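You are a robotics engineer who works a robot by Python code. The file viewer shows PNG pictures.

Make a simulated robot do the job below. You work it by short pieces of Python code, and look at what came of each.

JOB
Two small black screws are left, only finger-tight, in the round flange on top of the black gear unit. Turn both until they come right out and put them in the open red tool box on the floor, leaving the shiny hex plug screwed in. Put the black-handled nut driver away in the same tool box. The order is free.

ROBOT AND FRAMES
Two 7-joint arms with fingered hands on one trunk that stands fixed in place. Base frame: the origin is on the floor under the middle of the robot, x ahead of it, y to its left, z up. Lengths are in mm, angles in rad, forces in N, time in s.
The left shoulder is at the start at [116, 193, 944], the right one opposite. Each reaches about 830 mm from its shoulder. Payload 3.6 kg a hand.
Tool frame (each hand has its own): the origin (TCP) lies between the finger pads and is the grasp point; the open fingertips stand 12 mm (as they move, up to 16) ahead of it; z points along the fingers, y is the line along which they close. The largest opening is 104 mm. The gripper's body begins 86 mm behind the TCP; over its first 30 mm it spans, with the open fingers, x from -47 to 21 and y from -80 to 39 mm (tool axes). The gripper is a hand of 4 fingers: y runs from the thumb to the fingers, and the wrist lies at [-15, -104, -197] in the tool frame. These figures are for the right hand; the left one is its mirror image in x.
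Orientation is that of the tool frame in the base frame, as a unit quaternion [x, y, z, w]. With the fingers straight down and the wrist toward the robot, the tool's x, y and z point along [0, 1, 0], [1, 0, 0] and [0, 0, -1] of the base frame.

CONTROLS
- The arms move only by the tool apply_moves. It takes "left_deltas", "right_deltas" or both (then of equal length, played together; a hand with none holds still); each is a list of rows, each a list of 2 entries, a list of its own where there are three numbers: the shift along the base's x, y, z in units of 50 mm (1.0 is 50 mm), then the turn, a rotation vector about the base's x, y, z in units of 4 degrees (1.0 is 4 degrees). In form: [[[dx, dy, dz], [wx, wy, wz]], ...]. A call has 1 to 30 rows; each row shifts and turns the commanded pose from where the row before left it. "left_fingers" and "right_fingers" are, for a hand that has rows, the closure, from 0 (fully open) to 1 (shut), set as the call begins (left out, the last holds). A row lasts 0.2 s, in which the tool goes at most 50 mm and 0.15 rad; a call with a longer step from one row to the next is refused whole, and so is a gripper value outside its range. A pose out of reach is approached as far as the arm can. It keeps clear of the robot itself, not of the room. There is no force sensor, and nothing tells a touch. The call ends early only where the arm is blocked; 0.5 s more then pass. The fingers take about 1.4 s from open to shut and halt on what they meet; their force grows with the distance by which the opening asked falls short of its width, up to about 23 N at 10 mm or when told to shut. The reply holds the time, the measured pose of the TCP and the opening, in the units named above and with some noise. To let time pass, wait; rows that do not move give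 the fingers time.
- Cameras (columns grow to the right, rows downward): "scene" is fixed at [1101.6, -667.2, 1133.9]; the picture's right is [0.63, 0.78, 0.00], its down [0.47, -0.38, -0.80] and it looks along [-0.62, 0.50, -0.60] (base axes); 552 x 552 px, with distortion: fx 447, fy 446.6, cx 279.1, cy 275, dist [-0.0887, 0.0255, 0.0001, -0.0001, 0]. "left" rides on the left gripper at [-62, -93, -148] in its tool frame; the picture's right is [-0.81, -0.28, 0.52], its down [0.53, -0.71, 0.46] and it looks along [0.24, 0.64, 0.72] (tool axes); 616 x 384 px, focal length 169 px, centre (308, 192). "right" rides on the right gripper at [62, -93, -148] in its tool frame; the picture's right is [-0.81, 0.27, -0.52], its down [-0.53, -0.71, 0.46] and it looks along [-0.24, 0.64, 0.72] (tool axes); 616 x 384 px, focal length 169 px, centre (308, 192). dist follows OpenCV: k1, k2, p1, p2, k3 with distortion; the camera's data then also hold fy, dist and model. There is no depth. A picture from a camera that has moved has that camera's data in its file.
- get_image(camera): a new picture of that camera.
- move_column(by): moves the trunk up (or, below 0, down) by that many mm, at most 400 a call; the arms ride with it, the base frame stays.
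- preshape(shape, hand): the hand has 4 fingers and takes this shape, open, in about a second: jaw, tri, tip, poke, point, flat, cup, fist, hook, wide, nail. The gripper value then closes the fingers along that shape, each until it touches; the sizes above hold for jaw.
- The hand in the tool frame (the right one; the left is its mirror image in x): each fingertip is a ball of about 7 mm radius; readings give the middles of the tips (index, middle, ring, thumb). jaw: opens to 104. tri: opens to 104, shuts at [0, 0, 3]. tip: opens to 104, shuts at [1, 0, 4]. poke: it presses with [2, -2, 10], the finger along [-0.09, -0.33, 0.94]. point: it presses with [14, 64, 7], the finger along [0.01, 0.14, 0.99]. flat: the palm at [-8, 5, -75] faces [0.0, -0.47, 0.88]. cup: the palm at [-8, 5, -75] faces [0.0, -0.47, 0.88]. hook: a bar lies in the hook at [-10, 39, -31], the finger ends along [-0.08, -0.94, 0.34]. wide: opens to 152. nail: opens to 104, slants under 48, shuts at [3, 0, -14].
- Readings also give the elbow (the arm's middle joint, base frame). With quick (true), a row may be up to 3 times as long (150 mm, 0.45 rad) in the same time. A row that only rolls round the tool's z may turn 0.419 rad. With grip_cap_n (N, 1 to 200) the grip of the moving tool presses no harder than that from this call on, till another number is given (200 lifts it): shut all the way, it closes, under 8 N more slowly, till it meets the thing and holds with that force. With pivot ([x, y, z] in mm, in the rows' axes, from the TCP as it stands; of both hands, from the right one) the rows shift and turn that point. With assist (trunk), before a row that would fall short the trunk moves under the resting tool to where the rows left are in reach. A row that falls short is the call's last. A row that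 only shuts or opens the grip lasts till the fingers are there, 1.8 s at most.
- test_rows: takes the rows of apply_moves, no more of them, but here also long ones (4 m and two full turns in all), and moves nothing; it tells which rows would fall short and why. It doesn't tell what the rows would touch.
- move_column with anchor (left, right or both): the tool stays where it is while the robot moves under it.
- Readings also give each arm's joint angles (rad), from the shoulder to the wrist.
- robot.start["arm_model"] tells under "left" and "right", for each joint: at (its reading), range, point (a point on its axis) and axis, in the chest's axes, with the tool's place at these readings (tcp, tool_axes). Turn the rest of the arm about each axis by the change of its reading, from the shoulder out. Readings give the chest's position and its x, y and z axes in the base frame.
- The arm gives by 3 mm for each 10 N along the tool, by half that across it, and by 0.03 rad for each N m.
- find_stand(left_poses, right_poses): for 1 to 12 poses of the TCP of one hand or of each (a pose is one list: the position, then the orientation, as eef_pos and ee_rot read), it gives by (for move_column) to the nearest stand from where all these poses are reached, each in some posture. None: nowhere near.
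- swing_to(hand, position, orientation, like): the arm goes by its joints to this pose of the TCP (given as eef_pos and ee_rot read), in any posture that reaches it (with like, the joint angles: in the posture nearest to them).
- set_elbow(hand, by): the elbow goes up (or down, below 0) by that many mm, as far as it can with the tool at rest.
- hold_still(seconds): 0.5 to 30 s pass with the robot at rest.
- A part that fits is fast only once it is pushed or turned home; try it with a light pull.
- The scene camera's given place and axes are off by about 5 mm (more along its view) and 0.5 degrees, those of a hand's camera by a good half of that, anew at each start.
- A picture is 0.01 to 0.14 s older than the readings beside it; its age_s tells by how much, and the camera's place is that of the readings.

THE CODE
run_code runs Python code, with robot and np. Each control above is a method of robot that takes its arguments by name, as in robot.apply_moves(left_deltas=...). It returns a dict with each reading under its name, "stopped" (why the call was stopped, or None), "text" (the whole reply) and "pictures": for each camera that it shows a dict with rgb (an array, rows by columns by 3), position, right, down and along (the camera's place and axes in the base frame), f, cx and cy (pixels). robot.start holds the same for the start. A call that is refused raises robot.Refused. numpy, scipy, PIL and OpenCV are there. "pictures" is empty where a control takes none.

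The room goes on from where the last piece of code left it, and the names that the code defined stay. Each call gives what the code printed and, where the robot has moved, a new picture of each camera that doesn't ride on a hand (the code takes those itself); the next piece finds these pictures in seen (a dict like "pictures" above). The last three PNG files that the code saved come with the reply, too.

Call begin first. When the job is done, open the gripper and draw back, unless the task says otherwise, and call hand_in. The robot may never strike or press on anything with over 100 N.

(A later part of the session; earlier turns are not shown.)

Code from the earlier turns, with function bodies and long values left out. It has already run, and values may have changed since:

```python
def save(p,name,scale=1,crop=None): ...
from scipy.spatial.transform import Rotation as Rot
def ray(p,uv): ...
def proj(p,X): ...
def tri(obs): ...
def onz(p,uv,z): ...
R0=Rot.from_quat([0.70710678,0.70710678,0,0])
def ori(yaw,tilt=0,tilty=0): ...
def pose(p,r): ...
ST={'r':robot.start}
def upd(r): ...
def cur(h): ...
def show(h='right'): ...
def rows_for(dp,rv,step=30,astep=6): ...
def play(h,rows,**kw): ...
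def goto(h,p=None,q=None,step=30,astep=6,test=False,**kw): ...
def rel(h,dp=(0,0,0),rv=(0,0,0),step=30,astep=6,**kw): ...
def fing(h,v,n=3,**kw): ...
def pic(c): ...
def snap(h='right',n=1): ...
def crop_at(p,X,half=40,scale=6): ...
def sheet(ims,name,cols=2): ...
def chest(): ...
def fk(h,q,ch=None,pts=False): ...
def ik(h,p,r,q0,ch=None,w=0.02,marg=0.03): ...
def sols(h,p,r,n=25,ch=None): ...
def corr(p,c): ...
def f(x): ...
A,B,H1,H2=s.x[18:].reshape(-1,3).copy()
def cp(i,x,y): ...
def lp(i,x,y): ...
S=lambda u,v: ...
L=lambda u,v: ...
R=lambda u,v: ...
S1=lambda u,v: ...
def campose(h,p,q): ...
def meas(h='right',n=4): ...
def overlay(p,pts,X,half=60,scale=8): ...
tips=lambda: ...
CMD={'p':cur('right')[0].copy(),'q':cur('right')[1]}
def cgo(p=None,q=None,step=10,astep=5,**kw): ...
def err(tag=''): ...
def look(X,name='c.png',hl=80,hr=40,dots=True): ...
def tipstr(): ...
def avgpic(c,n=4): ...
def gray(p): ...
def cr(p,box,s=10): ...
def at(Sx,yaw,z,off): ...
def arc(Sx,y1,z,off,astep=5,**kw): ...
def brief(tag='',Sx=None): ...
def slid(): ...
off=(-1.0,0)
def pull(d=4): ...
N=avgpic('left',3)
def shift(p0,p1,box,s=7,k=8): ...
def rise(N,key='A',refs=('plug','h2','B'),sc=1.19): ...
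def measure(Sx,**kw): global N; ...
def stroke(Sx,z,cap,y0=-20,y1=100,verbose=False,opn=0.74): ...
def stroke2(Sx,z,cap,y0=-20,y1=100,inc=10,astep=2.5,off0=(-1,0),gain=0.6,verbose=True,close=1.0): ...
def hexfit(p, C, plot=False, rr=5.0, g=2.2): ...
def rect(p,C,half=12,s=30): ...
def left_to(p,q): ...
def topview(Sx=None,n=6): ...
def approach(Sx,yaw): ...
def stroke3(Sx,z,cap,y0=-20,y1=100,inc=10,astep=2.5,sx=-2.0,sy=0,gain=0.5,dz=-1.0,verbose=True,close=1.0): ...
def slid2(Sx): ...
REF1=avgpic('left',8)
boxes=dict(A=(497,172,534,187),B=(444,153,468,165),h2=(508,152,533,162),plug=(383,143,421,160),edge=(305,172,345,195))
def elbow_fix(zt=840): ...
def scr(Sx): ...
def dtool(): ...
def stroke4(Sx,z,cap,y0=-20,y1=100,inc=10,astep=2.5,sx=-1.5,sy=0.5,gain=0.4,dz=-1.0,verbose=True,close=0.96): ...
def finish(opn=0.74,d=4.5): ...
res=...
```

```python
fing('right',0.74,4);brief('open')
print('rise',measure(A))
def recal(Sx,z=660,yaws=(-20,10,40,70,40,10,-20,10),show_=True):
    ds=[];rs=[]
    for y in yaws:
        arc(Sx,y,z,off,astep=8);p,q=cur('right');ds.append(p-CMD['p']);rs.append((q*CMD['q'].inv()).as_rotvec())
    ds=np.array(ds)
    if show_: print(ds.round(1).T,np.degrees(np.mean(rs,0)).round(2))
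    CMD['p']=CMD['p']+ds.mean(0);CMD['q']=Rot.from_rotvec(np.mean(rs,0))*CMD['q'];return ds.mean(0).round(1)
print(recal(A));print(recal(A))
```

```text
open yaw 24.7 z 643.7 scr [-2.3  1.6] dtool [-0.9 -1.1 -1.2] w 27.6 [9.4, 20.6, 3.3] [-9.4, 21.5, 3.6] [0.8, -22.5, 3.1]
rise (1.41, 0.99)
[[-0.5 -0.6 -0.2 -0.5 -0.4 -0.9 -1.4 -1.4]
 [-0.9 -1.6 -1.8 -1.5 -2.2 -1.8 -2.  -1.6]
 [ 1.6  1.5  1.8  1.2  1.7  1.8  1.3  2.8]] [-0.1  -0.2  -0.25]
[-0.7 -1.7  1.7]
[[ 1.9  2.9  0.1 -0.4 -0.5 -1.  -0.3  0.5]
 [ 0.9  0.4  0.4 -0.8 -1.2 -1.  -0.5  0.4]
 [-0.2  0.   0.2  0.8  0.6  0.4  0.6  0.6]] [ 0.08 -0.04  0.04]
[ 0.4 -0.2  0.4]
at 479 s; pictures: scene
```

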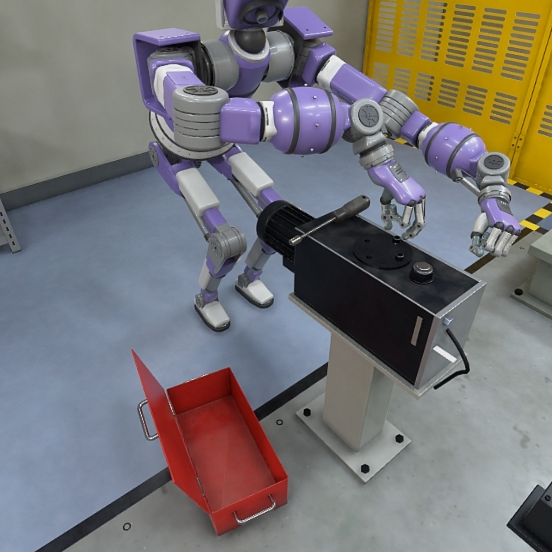

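```python
def elbow_fix(Sx,zt=830,lim=935):
    e=ST['r']['right_elbow'][2]
    if e>lim:
        upd(robot.set_elbow(hand='right',by=float(zt-e)));print('elbow, recal',recal(Sx,show_=False))
def finish(opn=0.74,d=4.0):
    cgo(CMD['p']+[0,0,1+d],None,step=2);upd(robot.hold_still(seconds=0.5))
    lag=CMD['p'][2]-cur('right')[0][2];w=ST['r']['right_grip_width'];print('   pull lag',round(lag,1),'w',w)
    if lag<1.8: return 'free'
    cgo(CMD['p']-[0,0,d],None,step=2);fing('right',opn,4);return 'ok'
def run(Sx,n,z=638.0,cap=16,mk={},**kw):
    res=None
    for i in range(n):
        elbow_fix(Sx)
        s_=stroke4(Sx,z,cap,**kw);print(s_);brief('end')
        res=finish()
        if res=='free': print('FREE?');break
        print('rise',measure(Sx,**mk))
    if res=='free': look(Sx)
    else: sheet([cr(p,(430,145,550,210),8) for p in (REF1,N)],'c.png',1)
run(A,4,verbose=False,sx=-1.8,inc=15)
```

```text
closed yaw -20.0 z 638.2 scr [-3.6  1.1] dtool [ 0.9 -0.7 -0.2] w 12.7 [8.3, 9.9, 3.6] [-9.3, 11.1, 1.6] [-0.6, -12.4, 2.1]
('ok', 120)
end yaw 99.5 z 636.7 scr [-1.9  0.8] dtool [-0.4 -0.2  0.3] w 12.7 [7.8, 8.8, 1.6] [-8.8, 12.5, 1.7] [-0.9, -11.1, 1.8]
   pull lag 4.7 w 12.6
rise (1.87, 0.99)
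closed yaw -19.8 z 636.5 scr [-1.2 -0.1] dtool [-0.5 -1.8  1.5] w 11.0 [8.6, 8.5, 2.9] [-8.8, 9.5, 2.3] [0.8, -13.2, 2.7]
slide yaw 54.7 z 638.3 scr [2.2 0.2] dtool [-5.2  0.3 -1.2] w 7.1 [8.3, 13.6, 4.5] [-8.7, 7.9, 2.1] [0.5, -10.9, 3.3]
('slid', 75)
end yaw 54.7 z 638.3 scr [2.2 0.2] dtool [-5.2  0.3 -1.2] w 7.1 [8.3, 13.6, 4.5] [-8.7, 7.9, 2.1] [0.5, -10.9, 3.3]
   pull lag 3.1 w 7.1
rise (2.02, 0.99)
closed yaw -19.8 z 638.3 scr [-2.9  1. ] dtool [-0.  -2.1 -0.3] w 12.0 [7.4, 10.3, 2.8] [-8.3, 10.5, 3.1] [-0.4, -12.4, 1.9]
('ok', 120)
end yaw 99.6 z 637.2 scr [-0.8 -1.1] dtool [-0.1  1.6 -0.2] w 12.3 [8.2, 7.5, 1.8] [-9.2, 10.3, 3.5] [-1.0, -12.2, 2.3]
   pull lag 4.3 w 12.4
rise (2.45, 0.99)
elbow, recal [-2.   1.8  0.4]
closed yaw -19.8 z 637.2 scr [-1.8  1.9] dtool [-0.2 -1.8  0.8] w 11.6 [8.6, 10.8, 2.6] [-8.8, 11.0, 3.1] [1.0, -11.4, 1.6]
('ok', 120)
end yaw 99.8 z 636.8 scr [-1.5  1.2] dtool [-1.5 -0.7  0.2] w 12.7 [7.6, 10.0, 2.7] [-9.5, 12.2, 2.9] [-0.1, -10.1, 1.6]
   pull lag 4.3 w 12.2
rise (2.84, 0.98)
at 588 s; pictures: scene, c.png
```

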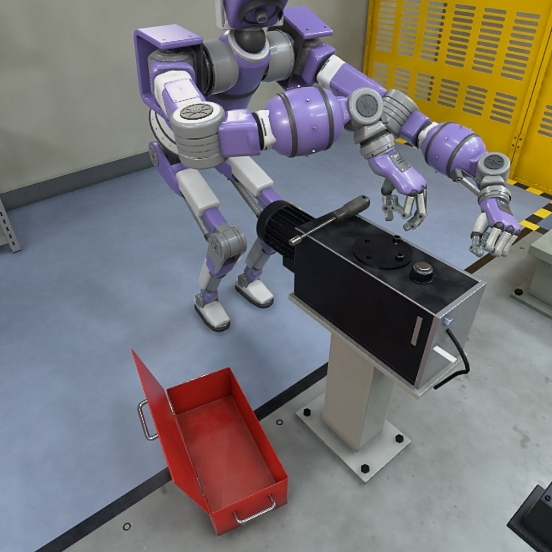

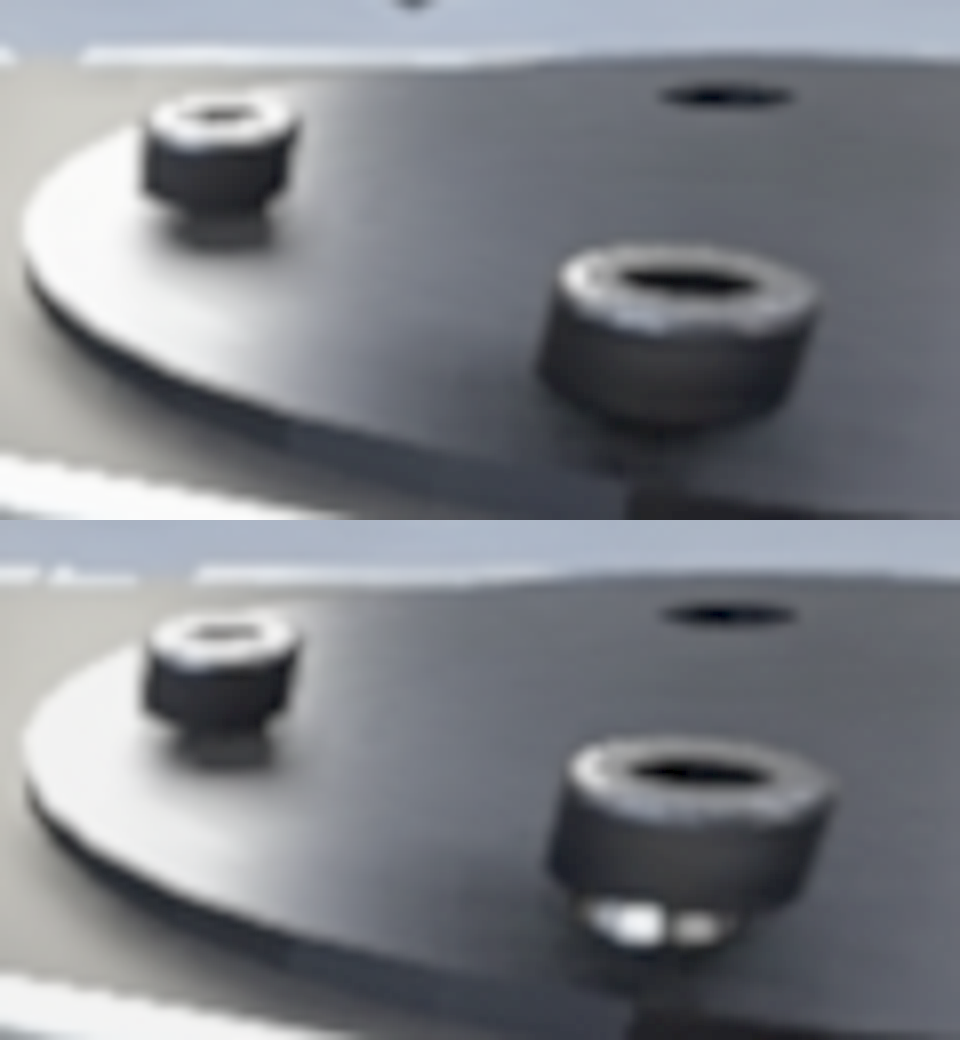

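```python
LAST={'rise':2.84}
def run(Sx,n,z=638.0,cap=16,mk={},**kw):
    res=None
    for i in range(n):
        elbow_fix(Sx)
        zz=z+max(0,LAST['rise']-2.5)
        s_=stroke4(Sx,zz,cap,**kw);print(s_);brief('end')
        res=finish()
        if res=='free': print('FREE?');break
        m=measure(Sx,**mk);print('rise',m)
        if m[1]<0.85 or abs(m[0]-LAST['rise'])>1: print('odd');break
        LAST['rise']=m[0]
    if res=='free': look(Sx)
    else: sheet([cr(p,(430,145,550,210),8) for p in (REF1,N)],'c.png',1)
run(A,5,verbose=False,sx=-2.0,inc=15)
```

```text
closed yaw -20.0 z 638.9 scr [-1.5  1. ] dtool [-0.5 -0.5 -0.6] w 10.4 [9.0, 11.1, 3.6] [-9.6, 10.3, 1.9] [0.8, -12.4, 3.2]
('ok', 120)
end yaw 99.4 z 639.2 scr [0.1 0.6] dtool [-3.2 -0.  -1.8] w 8.1 [9.2, 10.2, 4.8] [-8.7, 9.4, 2.5] [0.4, -11.6, 2.9]
   pull lag 3.5 w 8.1
rise (3.02, 0.99)
closed yaw -19.8 z 638.3 scr [-2.8  1.8] dtool [-0.1 -1.7  0.2] w 12.3 [8.5, 10.3, 2.0] [-9.4, 11.6, 2.8] [1.2, -11.1, 2.4]
('ok', 120)
end yaw 99.6 z 638.7 scr [-0.3 -0.2] dtool [-2.9  0.7 -1.2] w 11.9 [9.2, 10.2, 1.9] [-8.6, 11.2, 3.4] [-0.6, -10.7, 2.5]
   pull lag 3.3 w 10.6
rise (3.48, 0.99)
closed yaw -19.5 z 638.1 scr [-1.8  0.7] dtool [ 0.5 -1.8  0.9] w 10.3 [7.5, 9.2, 3.4] [-9.6, 8.9, 3.3] [0.4, -12.9, 1.6]
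('ok', 120)
end yaw 100.0 z 638.5 scr [-1.  -0.1] dtool [-1.3  0.6 -0.5] w 11.1 [7.8, 7.4, 3.1] [-8.5, 10.7, 2.9] [-0.4, -12.2, 1.1]
   pull lag 3.2 w 10.7
rise (3.95, 0.98)
closed yaw -19.8 z 640.3 scr [-2.2  0.9] dtool [-0.5 -2.2 -0.8] w 13.5 [8.5, 10.1, 1.6] [-10.2, 9.9, 2.4] [0.0, -12.4, 1.8]
slide yaw 24.9 z 640.3 scr [1.2 0.9] dtool [-2.9 -0.4 -1.8] w 6.8 [8.9, 10.6, 4.3] [-9.2, 7.0, 3.7] [-7.4, -8.8, 1.9]
('slid', 45)
end yaw 24.9 z 640.3 scr [1.2 0.9] dtool [-2.9 -0.4 -1.8] w 6.8 [8.9, 10.6, 4.3] [-9.2, 7.0, 3.7] [-7.4, -8.8, 1.9]
   pull lag 1.6 w 7.1
FREE?
at 677 s; pictures: scene, c.png
```

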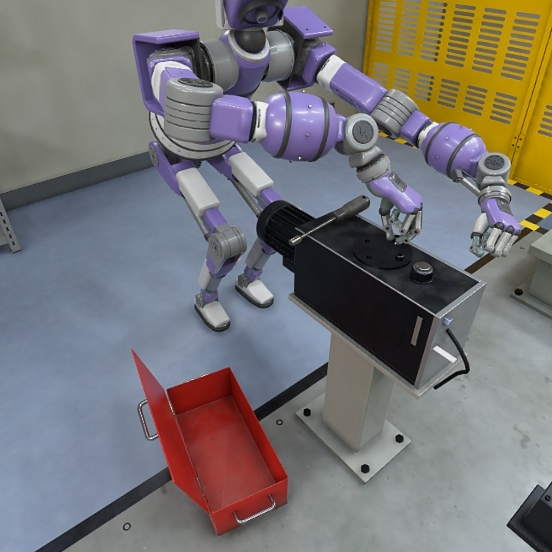

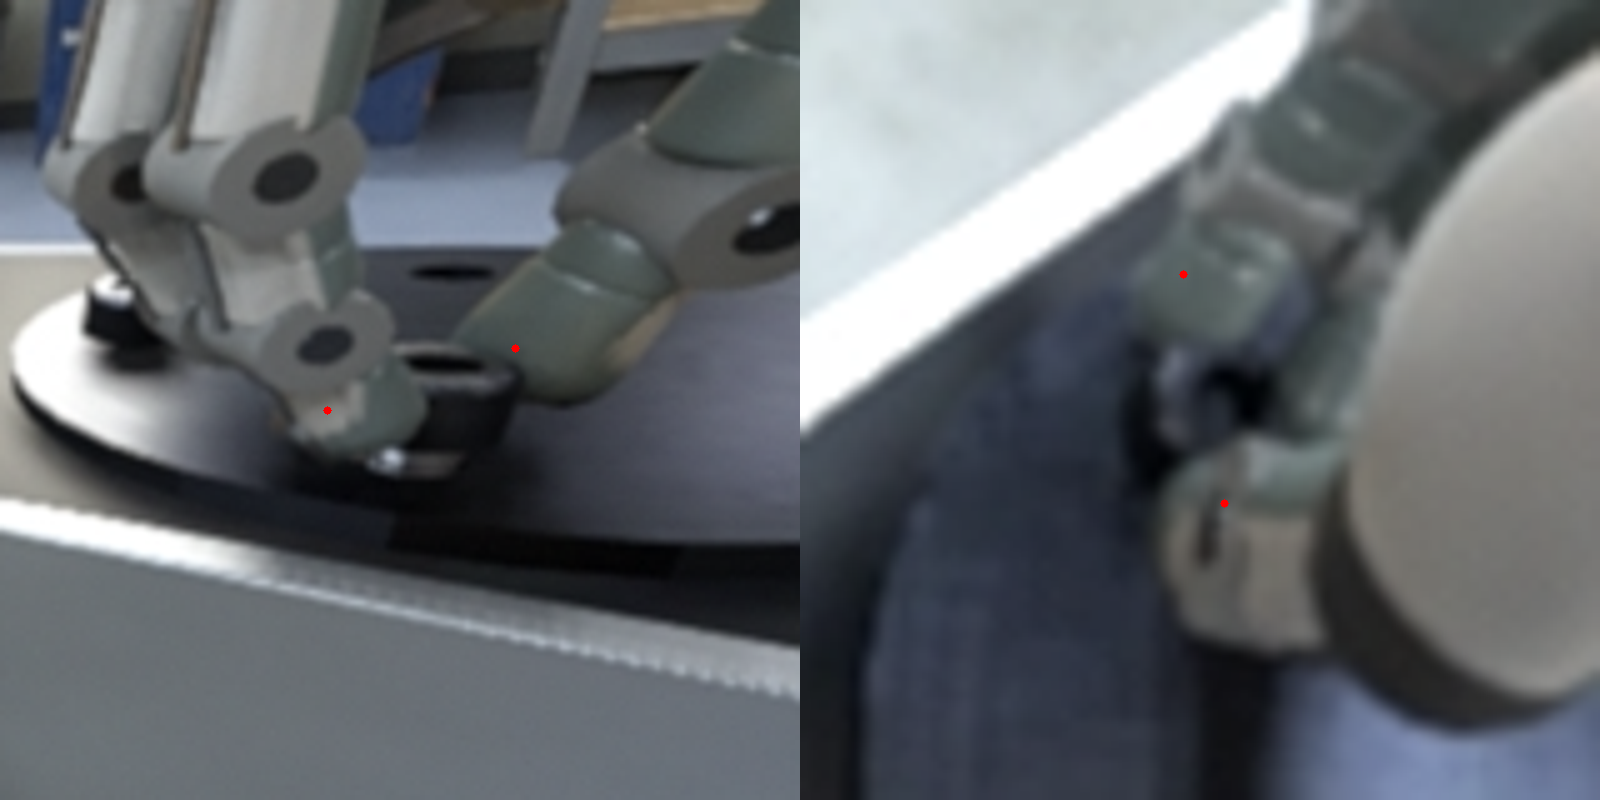

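```python
cgo(CMD['p']-[0,0,4],None,step=2);fing('right',0.74,4);brief('open')
m=measure(A);print(m)
sheet([cr(p,(430,145,550,210),8) for p in (REF1,N)],'c.png',1)
print(recal(A));show()
```

```text
open yaw 25.1 z 640.7 scr [-2.8  2.4] dtool [ 1.2 -1.9 -1.2] w 27.4 [9.0, 19.7, 3.7] [-9.2, 19.5, 4.1] [-0.4, -21.1, 3.3]
(4.24, 0.99)
[[-1.7 -1.4 -2.5 -2.  -1.7 -1.8 -2.2 -0.6]
 [ 0.4  0.9  0.1  0.5  0.3  1.4  2.   0.6]
 [ 1.1  1.5  0.2  1.4  0.3  1.4  1.6  0.6]] [ 0.05 -0.01  0.13]
[-1.7  0.8  1. ]
t 692.4 right [661.   -4.1 660.6] ypr [10.3 -0.  -0.4] w 27.4 j [ 2.47  0.39 -1.85  1.62  1.06 -1.06  1.25] elb [429.9, -287.6, 921.8] trunk [-125.0, 411.0]
at 692 s; pictures: scene, c.png
```

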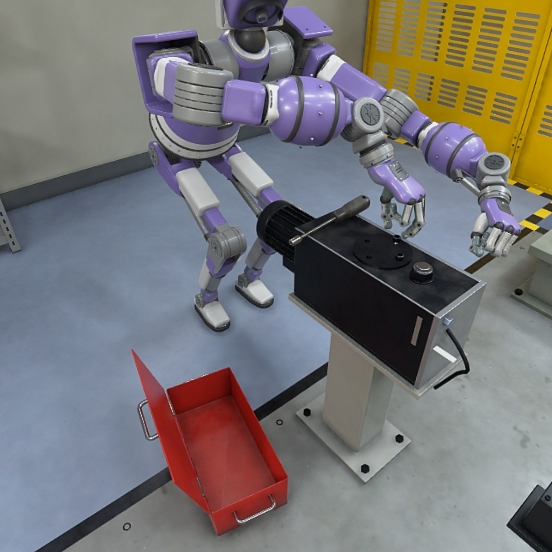

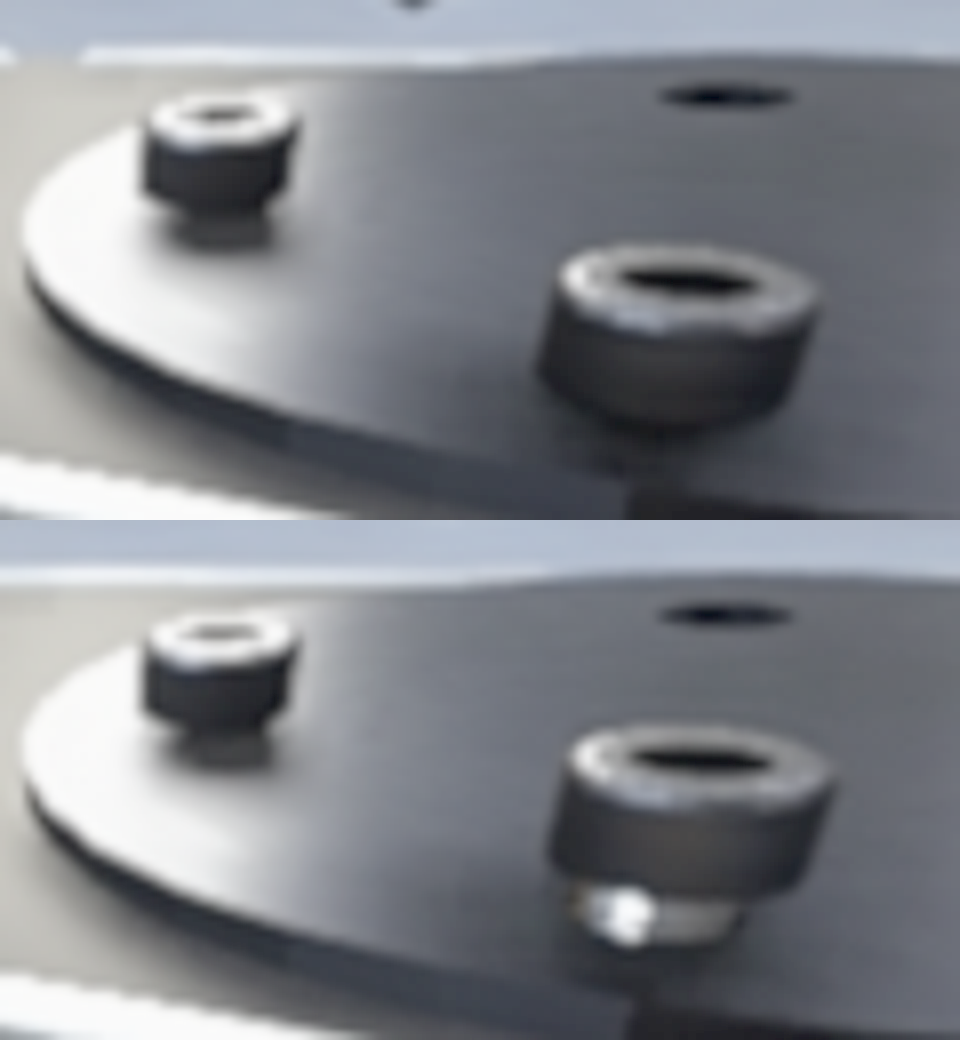

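```python
LAST['rise']=4.24
run(A,5,z=637.5,verbose=False,sx=-2.2,inc=15)
```

```text
closed yaw -19.9 z 639.8 scr [-2.1  2.1] dtool [ 0.  -0.9 -0.6] w 12.7 [7.6, 10.9, 2.9] [-8.9, 10.7, 2.1] [0.0, -11.3, 1.9]
('ok', 120)
end yaw 99.6 z 637.9 scr [-1.3  0.5] dtool [-1.7  0.1  0.3] w 11.9 [9.2, 8.9, 1.7] [-9.7, 11.2, 3.6] [-0.5, -11.1, 2.4]
   pull lag 2.8 w 11.6
rise (4.77, 0.98)
elbow, recal [ 0.7 -0.5  0.2]
closed yaw -19.8 z 639.5 scr [-3.   2.2] dtool [ 0.7 -3.2  0.3] w 11.0 [8.2, 9.9, 3.4] [-8.4, 11.4, 3.6] [1.0, -12.1, 2.5]
('ok', 120)
end yaw 99.6 z 639.2 scr [-1.1 -0.8] dtool [-0.2  1.3 -0.4] w 12.1 [8.3, 9.4, 2.3] [-9.8, 11.2, 3.4] [0.1, -10.7, 1.7]
   pull lag 4.0 w 11.9
rise (5.08, 0.99)
closed yaw -20.0 z 640.9 scr [-1.7  1.8] dtool [ 1.6 -2.8 -0.8] w 12.6 [8.2, 10.7, 3.2] [-9.0, 11.0, 2.5] [-0.5, -11.2, 1.4]
slide yaw 69.4 z 641.3 scr [ 0.7 -0.2] dtool [-4.   0.7 -2.2] w 9.6 [8.1, 11.9, 4.1] [-8.6, 8.8, 2.0] [-0.8, -10.5, 1.8]
('slid', 90)
end yaw 69.4 z 641.3 scr [ 0.7 -0.2] dtool [-4.   0.7 -2.2] w 9.6 [8.1, 11.9, 4.1] [-8.6, 8.8, 2.0] [-0.8, -10.5, 1.8]
   pull lag 2.0 w 9.6
rise (5.45, 0.98)
closed yaw -19.8 z 640.3 scr [-3.3  2.5] dtool [ 1.5 -3.6  0.2] w 11.5 [7.0, 8.8, 2.9] [-7.9, 12.7, 3.3] [0.5, -11.9, 1.3]
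slide yaw -4.9 z 639.7 scr [-4.6  0.8] dtool [ 2.4 -0.3 -0.3] w 11.9 [8.4, 9.5, 2.8] [-9.3, 12.3, 3.0] [1.7, -11.0, 1.5]
('slid', 15)
end yaw -4.9 z 639.7 scr [-4.6  0.8] dtool [ 2.4 -0.3 -0.3] w 11.9 [8.4, 9.5, 2.8] [-9.3, 12.3, 3.0] [1.7, -11.0, 1.5]
   pull lag 2.5 w 11.1
rise (5.36, 0.98)
closed yaw -19.8 z 640.0 scr [-2.8  1.3] dtool [ 2.9 -2.6  0.4] w 12.5 [8.2, 10.1, 3.6] [-9.8, 10.0, 2.2] [0.1, -11.9, 2.1]
('ok', 120)
end yaw 99.5 z 640.2 scr [-1.   0.3] dtool [-1.1  0.2 -0.8] w 13.4 [8.1, 8.9, 1.1] [-9.0, 10.5, 2.1] [-0.7, -10.7, 1.5]
   pull lag 4.5 w 12.9
rise (5.73, 0.98)
at 816 s; pictures: scene, c.png
```

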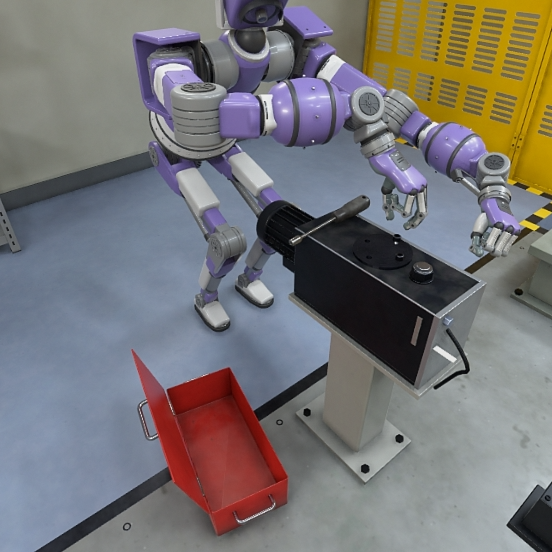

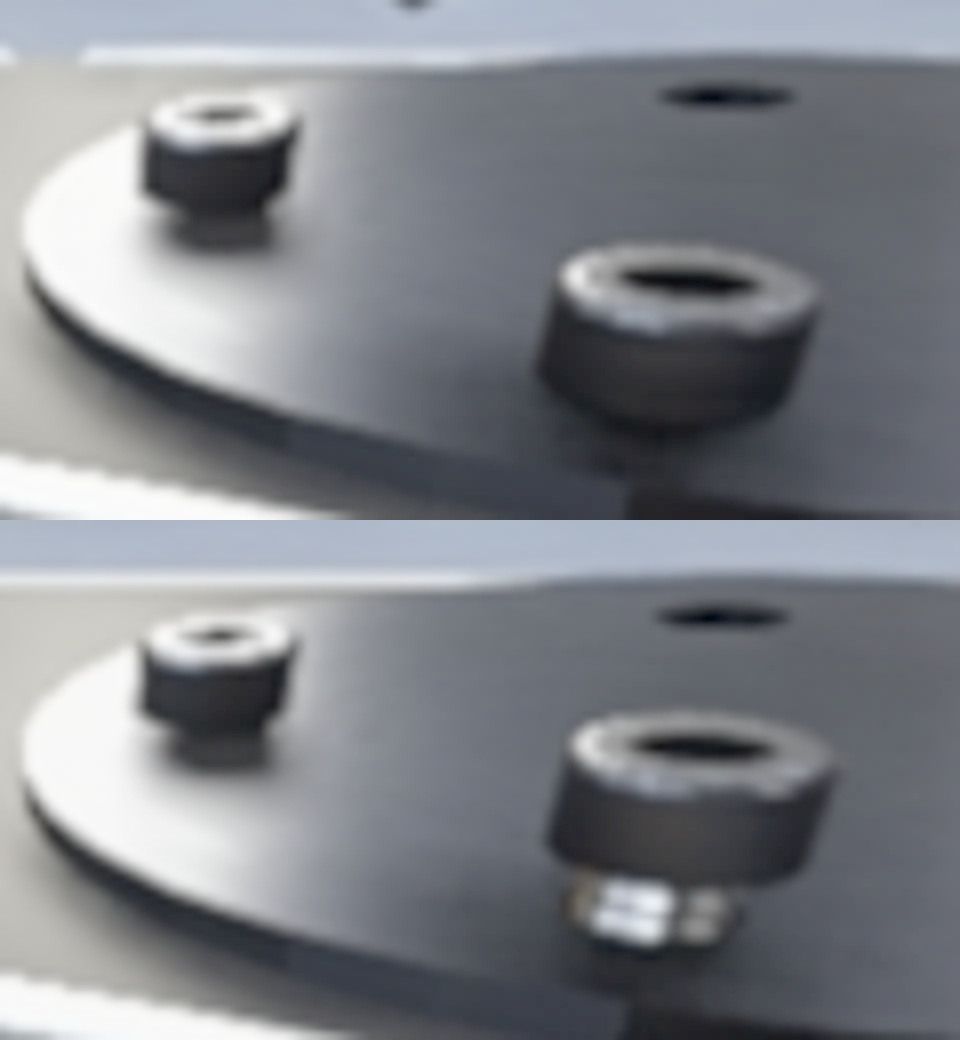

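```python
print(recal(A,show_=False))
def rise(N,key='A',refs=('plug','h2','B'),sc=1.19):
    a,v=shift(REF1,N,boxes[key],s=28,k=6);b=np.mean([shift(REF1,N,boxes[k])[0] for k in refs],0)
    return round(float(-(a-b)[1]/sc),2),v
run(A,6,z=637.5,verbose=False,sx=-2.0,inc=15)
```

```text
[-0.9  1.5  0.5]
closed yaw -19.8 z 641.8 scr [-2.6  0.1] dtool [ 1.   0.2 -1.1] w 8.7 [9.3, 9.1, 2.8] [-8.7, 9.5, 3.9] [-0.5, -12.7, 3.3]
slide yaw 24.9 z 641.2 scr [0.4 0.3] dtool [-2.9  0.2 -1.5] w 7.2 [9.9, 10.1, 3.9] [-9.3, 6.8, 3.5] [-5.6, -11.5, 1.9]
('slid', 45)
end yaw 24.9 z 641.2 scr [0.4 0.3] dtool [-2.9  0.2 -1.5] w 7.2 [9.9, 10.1, 3.9] [-9.3, 6.8, 3.5] [-5.6, -11.5, 1.9]
   pull lag 1.1 w 6.1
FREE?
at 840 s; pictures: scene, c.png
```

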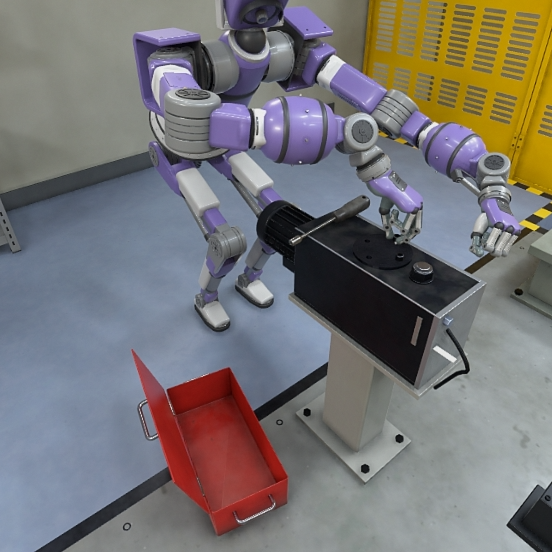

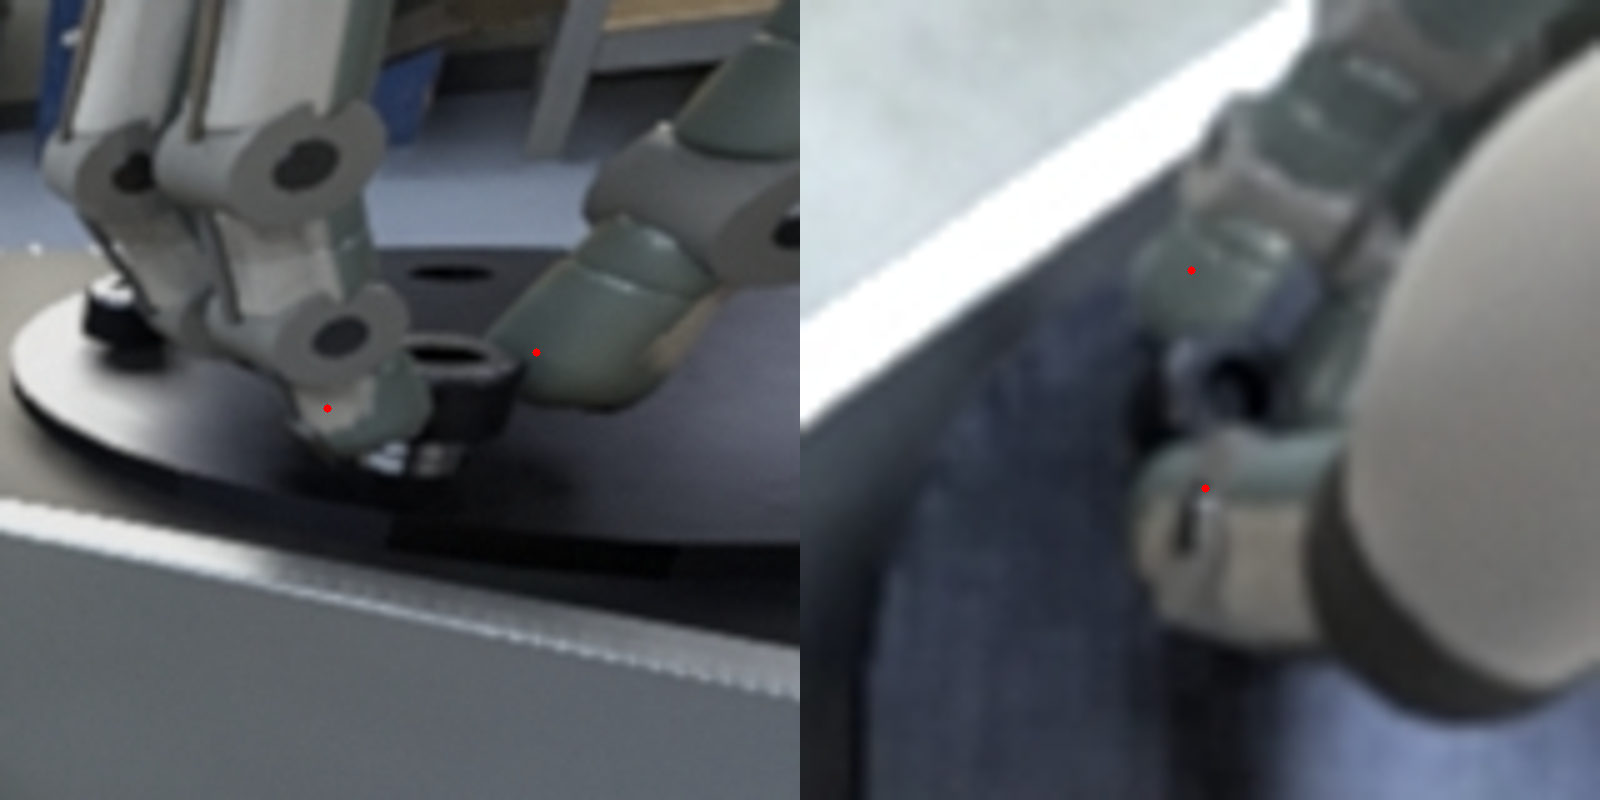

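```python
cgo(CMD['p']-[0,0,4],None,step=2);fing('right',0.74,4)
m=measure(A);print(m);LAST['rise']=m[0]
def stroke4(Sx,z,cap,y0=-20,y1=100,inc=10,astep=2.5,sx=-2.0,sy=0.8,gain=0.5,dz=-1.0,verbose=True,close=0.96,lead=1.2):
    o=np.array([sx,sy],float)
    arc(Sx,y0,z+12,o,astep=8);cgo(*at(Sx,y0,z+1.5,o),step=3)
    for i in range(2):
        e=scr(Sx)-np.array([sx,sy])
        if np.abs(e).max()<0.9: break
        o=o-e*0.5;cgo(*at(Sx,y0,z+1.5,o))
    cgo(*at(Sx,y0,z,o))
    if verbose: brief('pre')
    r=fing('right',close,6,grip_cap_n=cap);brief('closed')
    if r['right_grip_width']>15: return 'bad',0
    y=y0;o=np.array([sx-lead,sy],float);log=[]
    while y<y1-1e-6:
        y=min(y1,y+inc);arc(Sx,y,z+dz,o,astep=astep)
        if verbose: brief(f'o={o.round(1)}')
        t=ST['r']['right_fingertips'];s=scr(Sx);log.append((round(float(s[0]),1),t[3][0]))
        if s[0]>2.2 or s[0]<-5 or np.linalg.norm(dtool()[:2])>4.5 or t[3][1]>-7.5 or t[3][0]<-4.5: print('   ',log);return 'slid',y-y0
        o[0]=np.clip(o[0]-gain*(s[0]-sx),sx-2,sx+1.0)
    print('   ',log)
    return 'ok',y-y0
def run(Sx,n,z=638.0,cap=16,mk={},**kw):
    res=None
    for i in range(n):
        elbow_fix(Sx)
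        zz=z+max(0,LAST['rise']-2.5)
        s_=stroke4(Sx,zz,cap,**kw);print(s_);brief('end')
        if s_[0]!='ok' and np.linalg.norm(dtool()[:2])>2.6: fing('right',0.74,4);res='ok'
        else: res=finish()
        if res=='free': print('FREE?');break
        m=measure(Sx,**mk);print('rise',m)
        if m[1]<0.85 or abs(m[0]-LAST['rise'])>1: print('odd');break
        LAST['rise']=m[0]
    if res=='free': look(Sx)
    else: sheet([cr(p,(430,135,550,205),8) for p in (REF1,N)],'c.png',1)
run(A,6,z=637.0,verbose=False,inc=15)
```

```text
(5.84, 0.98)
closed yaw -19.8 z 642.0 scr [-0.8  2.8] dtool [-1.1 -1.9 -1.6] w 12.6 [8.1, 10.6, 3.3] [-9.9, 9.0, 1.8] [0.0, -11.9, 1.9]
    [(-1.3, 2.0), (-1.3, 3.0), (-3.0, 1.2), (-3.4, 1.2), (-1.8, 1.2), (-1.6, -0.8), (-0.9, -0.8), (-0.7, -0.8)]
('ok', 120)
end yaw 100.0 z 641.9 scr [-0.7  0.3] dtool [-2.8  0.5 -2.5] w 12.2 [9.0, 9.2, 3.5] [-9.6, 12.6, 2.8] [-0.8, -10.8, 2.4]
   pull lag 1.9 w 11.7
rise (6.27, 0.98)
closed yaw -19.6 z 642.9 scr [-2.5  1. ] dtool [ 0.5 -0.2 -2.1] w 8.9 [8.3, 10.2, 4.1] [-9.2, 10.2, 2.9] [-0.5, -11.5, 2.8]
    [(-0.8, 1.8), (-2.2, 1.8), (-2.5, 0.9), (-3.4, -0.5), (-1.4, -4.2), (-0.2, -1.3), (-0.1, 1.2), (0.5, 0.9)]
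('ok', 120)
end yaw 99.6 z 642.8 scr [0.5 1. ] dtool [-4.5 -0.2 -3. ] w 8.3 [7.5, 12.0, 3.2] [-9.3, 9.7, 3.5] [0.9, -11.1, 2.1]
   pull lag 1.4 w 6.8
FREE?
at 887 s; pictures: scene, c.png
```

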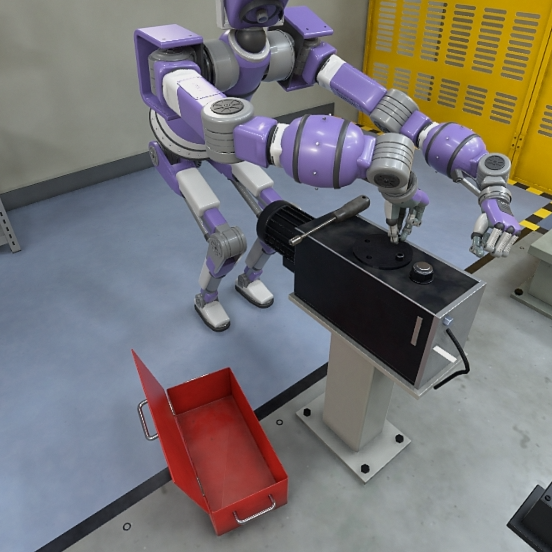

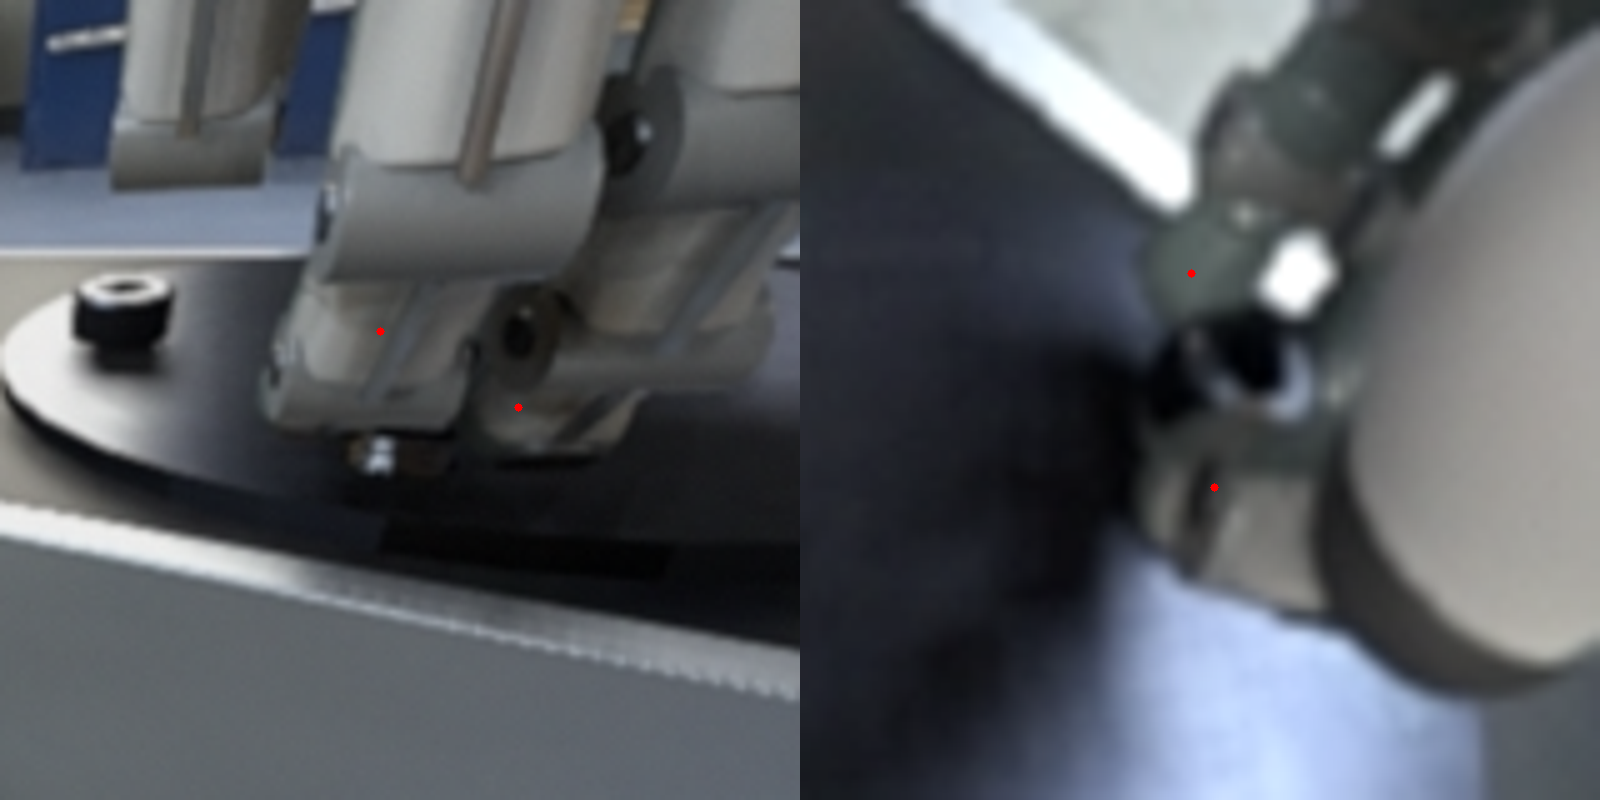

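```python
brief();cgo(CMD['p']+[0,0,3],None,step=1.5);upd(robot.hold_still(seconds=0.5));brief()
_=look(A)
```

```text
yaw 99.8 z 643.4 scr [1.1 1.3] dtool [-5.  -0.5  1.4] w 6.8 [9.0, 11.8, 4.2] [-9.2, 9.7, 4.1] [-1.1, -10.1, 2.3]
 yaw 99.8 z 644.4 scr [1.5 3. ] dtool [-5.4 -2.2  3.4] w 6.4 [9.0, 12.9, 4.7] [-9.8, 10.6, 5.4] [-1.1, -10.1, 2.3]
at 889 s; pictures: scene, c.png
```

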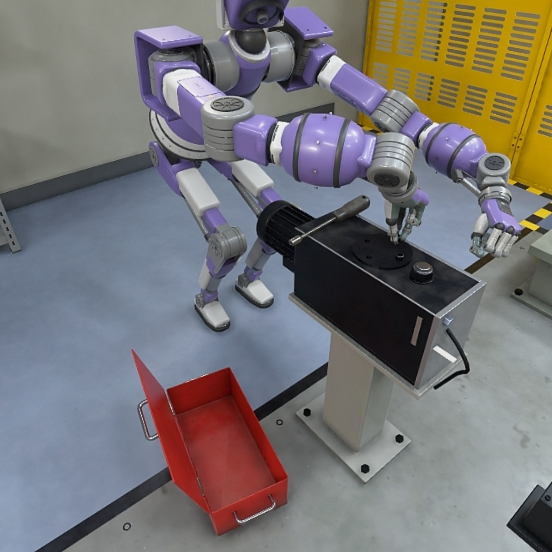

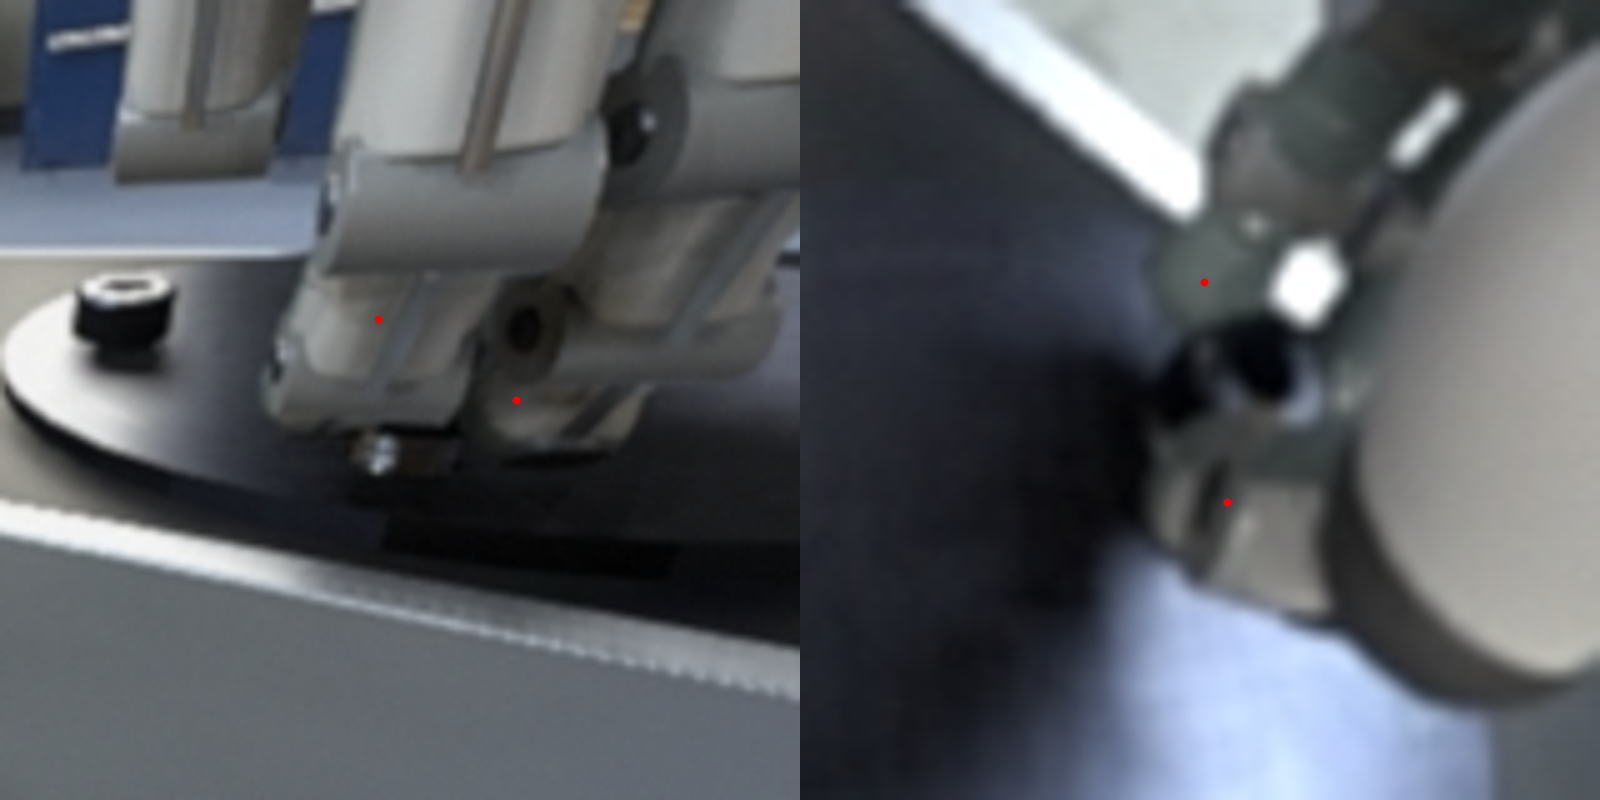

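```python
cgo(CMD['p']-[0,0,6],None,step=2);fing('right',0.74,4)
def yawc(): return (CMD['q']*R0.inv()).as_euler('ZYX',degrees=True)[0]
def measure(Sx,**kw):
    global N
    ds=[];y=yawc();zh=665
    for yy,z in [(y,zh),(70,zh),(40,zh),(10,685),]:
        arc(Sx,yy,z,off,astep=8);ds.append(cur('right')[0]-CMD['p'])
    N=avgpic('left',3)
    for yy,z in [(-10,zh),(-20,zh)]:
        arc(Sx,yy,z,off,astep=8);ds.append(cur('right')[0]-CMD['p'])
    d=np.mean(ds,0);CMD['p']=CMD['p']+0.8*d;print('   offs',d.round(1),end=' ')
    return rise(N,**kw)
def finish(opn=0.74,d=6.0):
    z0=cur('right')[0][2];x0=np.linalg.norm(dtool()[:2])
    cgo(CMD['p']+[0,0,d],None,step=2);upd(robot.hold_still(seconds=0.5))
    dz=cur('right')[0][2]-z0;w=ST['r']['right_grip_width'];print('   pull dz',round(dz,1),'w',w,'lat',round(x0,1))
    if dz>3.6: return 'free'
    cgo(CMD['p']-[0,0,d-1],None,step=2);fing('right',opn,4);return 'ok'
m=measure(A);print(m);LAST['rise']=m[0]
run(A,6,z=637.0,verbose=False,inc=15)
```

```text
offs [ 1.  -1.6  1.8] (6.54, 0.98)
elbow, recal [0.  0.6 0. ]
closed yaw -20.0 z 640.5 scr [-2.4  1.5] dtool [ 0.3 -0.8  0.5] w 13.0 [8.0, 9.8, 2.7] [-9.0, 10.6, 1.9] [1.3, -11.2, 1.9]
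    [(-1.7, 1.3), (-3.1, 1.9), (-1.7, 2.5), (-2.3, 0.8), (-1.6, 0.3), (-2.4, -1.2), (-2.1, -1.8), (-1.5, 0.9)]
('ok', 120)
end yaw 99.8 z 640.7 scr [-1.5  1. ] dtool [-1.2 -0.2 -0.7] w 12.3 [9.1, 10.4, 3.4] [-9.0, 11.5, 3.6] [0.9, -10.3, 2.0]
   pull dz 0.9 w 12.0 lat 1.2
   offs [ 0.4 -0.1 -0.2] rise (6.9, 0.98)
closed yaw -20.2 z 640.6 scr [-1.4  1.2] dtool [-0.6 -0.4  0.8] w 11.7 [7.7, 11.1, 2.8] [-7.7, 11.0, 1.7] [0.6, -12.3, 2.2]
    [(-1.4, 1.9), (-1.5, 2.2), (-1.7, 1.8), (1.4, -5.2)]
('slid', 60)
end yaw 39.6 z 641.6 scr [ 1.4 -0.4] dtool [-5.2  1.2 -1.2] w 7.6 [10.0, 11.9, 4.3] [-9.3, 7.0, 2.2] [-5.2, -7.2, 1.2]
   offs [ 0.3  0.5 -0.5] rise (7.01, 0.98)
closed yaw -19.9 z 642.2 scr [-1.6  1.4] dtool [-0.4 -0.6 -0.7] w 12.3 [8.5, 10.7, 2.5] [-9.8, 11.6, 1.9] [-0.2, -11.0, 2.4]
    [(-1.4, 2.3), (-1.9, 2.3), (-1.8, 0.5), (-1.9, -1.1), (-2.0, -1.1), (-1.3, -0.1), (-0.4, -0.1), (-0.3, 1.4)]
('ok', 120)
end yaw 99.4 z 640.8 scr [-0.3  1.4] dtool [-3.6 -0.6 -0.3] w 12.5 [7.7, 11.7, 3.0] [-8.7, 11.0, 3.0] [1.4, -10.2, 2.8]
   pull dz 1.0 w 12.2 lat 3.6
   offs [ 0.3 -0.9 -0.3] rise (7.4, 0.98)
closed yaw -20.0 z 642.4 scr [-2.5  2.6] dtool [ 0.5 -1.8 -0.5] w 10.3 [9.0, 10.5, 2.5] [-9.1, 10.6, 3.1] [0.3, -11.0, 2.2]
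    [(-2.5, 2.6), (-3.3, 2.6), (-2.2, 2.2), (-1.1, -1.3), (-2.3, -1.5), (-2.0, -0.7), (-0.4, -0.7), (0.0, -1.4)]
('ok', 120)
end yaw 99.6 z 640.9 scr [ 0.  -0.1] dtool [-3.2  0.9  0. ] w 11.6 [8.4, 9.9, 2.5] [-9.1, 11.6, 3.2] [-1.4, -9.7, 2.7]
   pull dz 1.0 w 10.7 lat 3.3
   offs [0.6 0.7 0. ] rise (7.71, 0.97)
closed yaw -20.0 z 641.2 scr [-1.3  0.9] dtool [-0.7 -0.1  1. ] w 10.3 [9.0, 10.8, 3.6] [-8.6, 11.6, 3.0] [0.1, -12.2, 2.1]
    [(-1.3, 2.0), (-1.6, 3.3), (-2.2, 1.7), (-3.5, -0.3), (-1.9, -0.3), (-2.1, -0.3), (-1.1, -0.5), (-2.3, 0.3)]
('ok', 120)
end yaw 99.9 z 641.5 scr [-2.3  0.9] dtool [-1.  -0.1 -0.3] w 9.6 [8.0, 8.9, 3.1] [-8.2, 12.9, 4.5] [0.3, -11.2, 2.4]
   pull dz 1.6 w 10.2 lat 1.0
   offs [ 0.8  0.6 -0.7] rise (8.03, 0.97)
closed yaw -19.9 z 642.1 scr [-1.9  2.4] dtool [-1.4 -1.8  0.4] w 12.4 [8.7, 11.0, 2.8] [-9.0, 11.1, 2.1] [1.0, -12.3, 1.5]
    [(-1.9, 2.0), (-1.3, 3.0), (-1.6, 2.0), (-2.9, -0.3), (-2.4, -0.3), (-1.2, 0.1), (-1.6, -0.6), (-0.1, 0.5)]
('ok', 120)
end yaw 99.5 z 642.7 scr [-0.1  1.6] dtool [-3.6 -0.7 -1.1] w 12.9 [8.5, 11.0, 3.2] [-9.0, 10.9, 2.5] [0.5, -9.7, 2.5]
   pull dz 0.6 w 12.4 lat 3.7
   offs [ 0.4 -0.7  0. ] rise (8.57, 0.97)
at 1062 s; pictures: scene, c.png
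```

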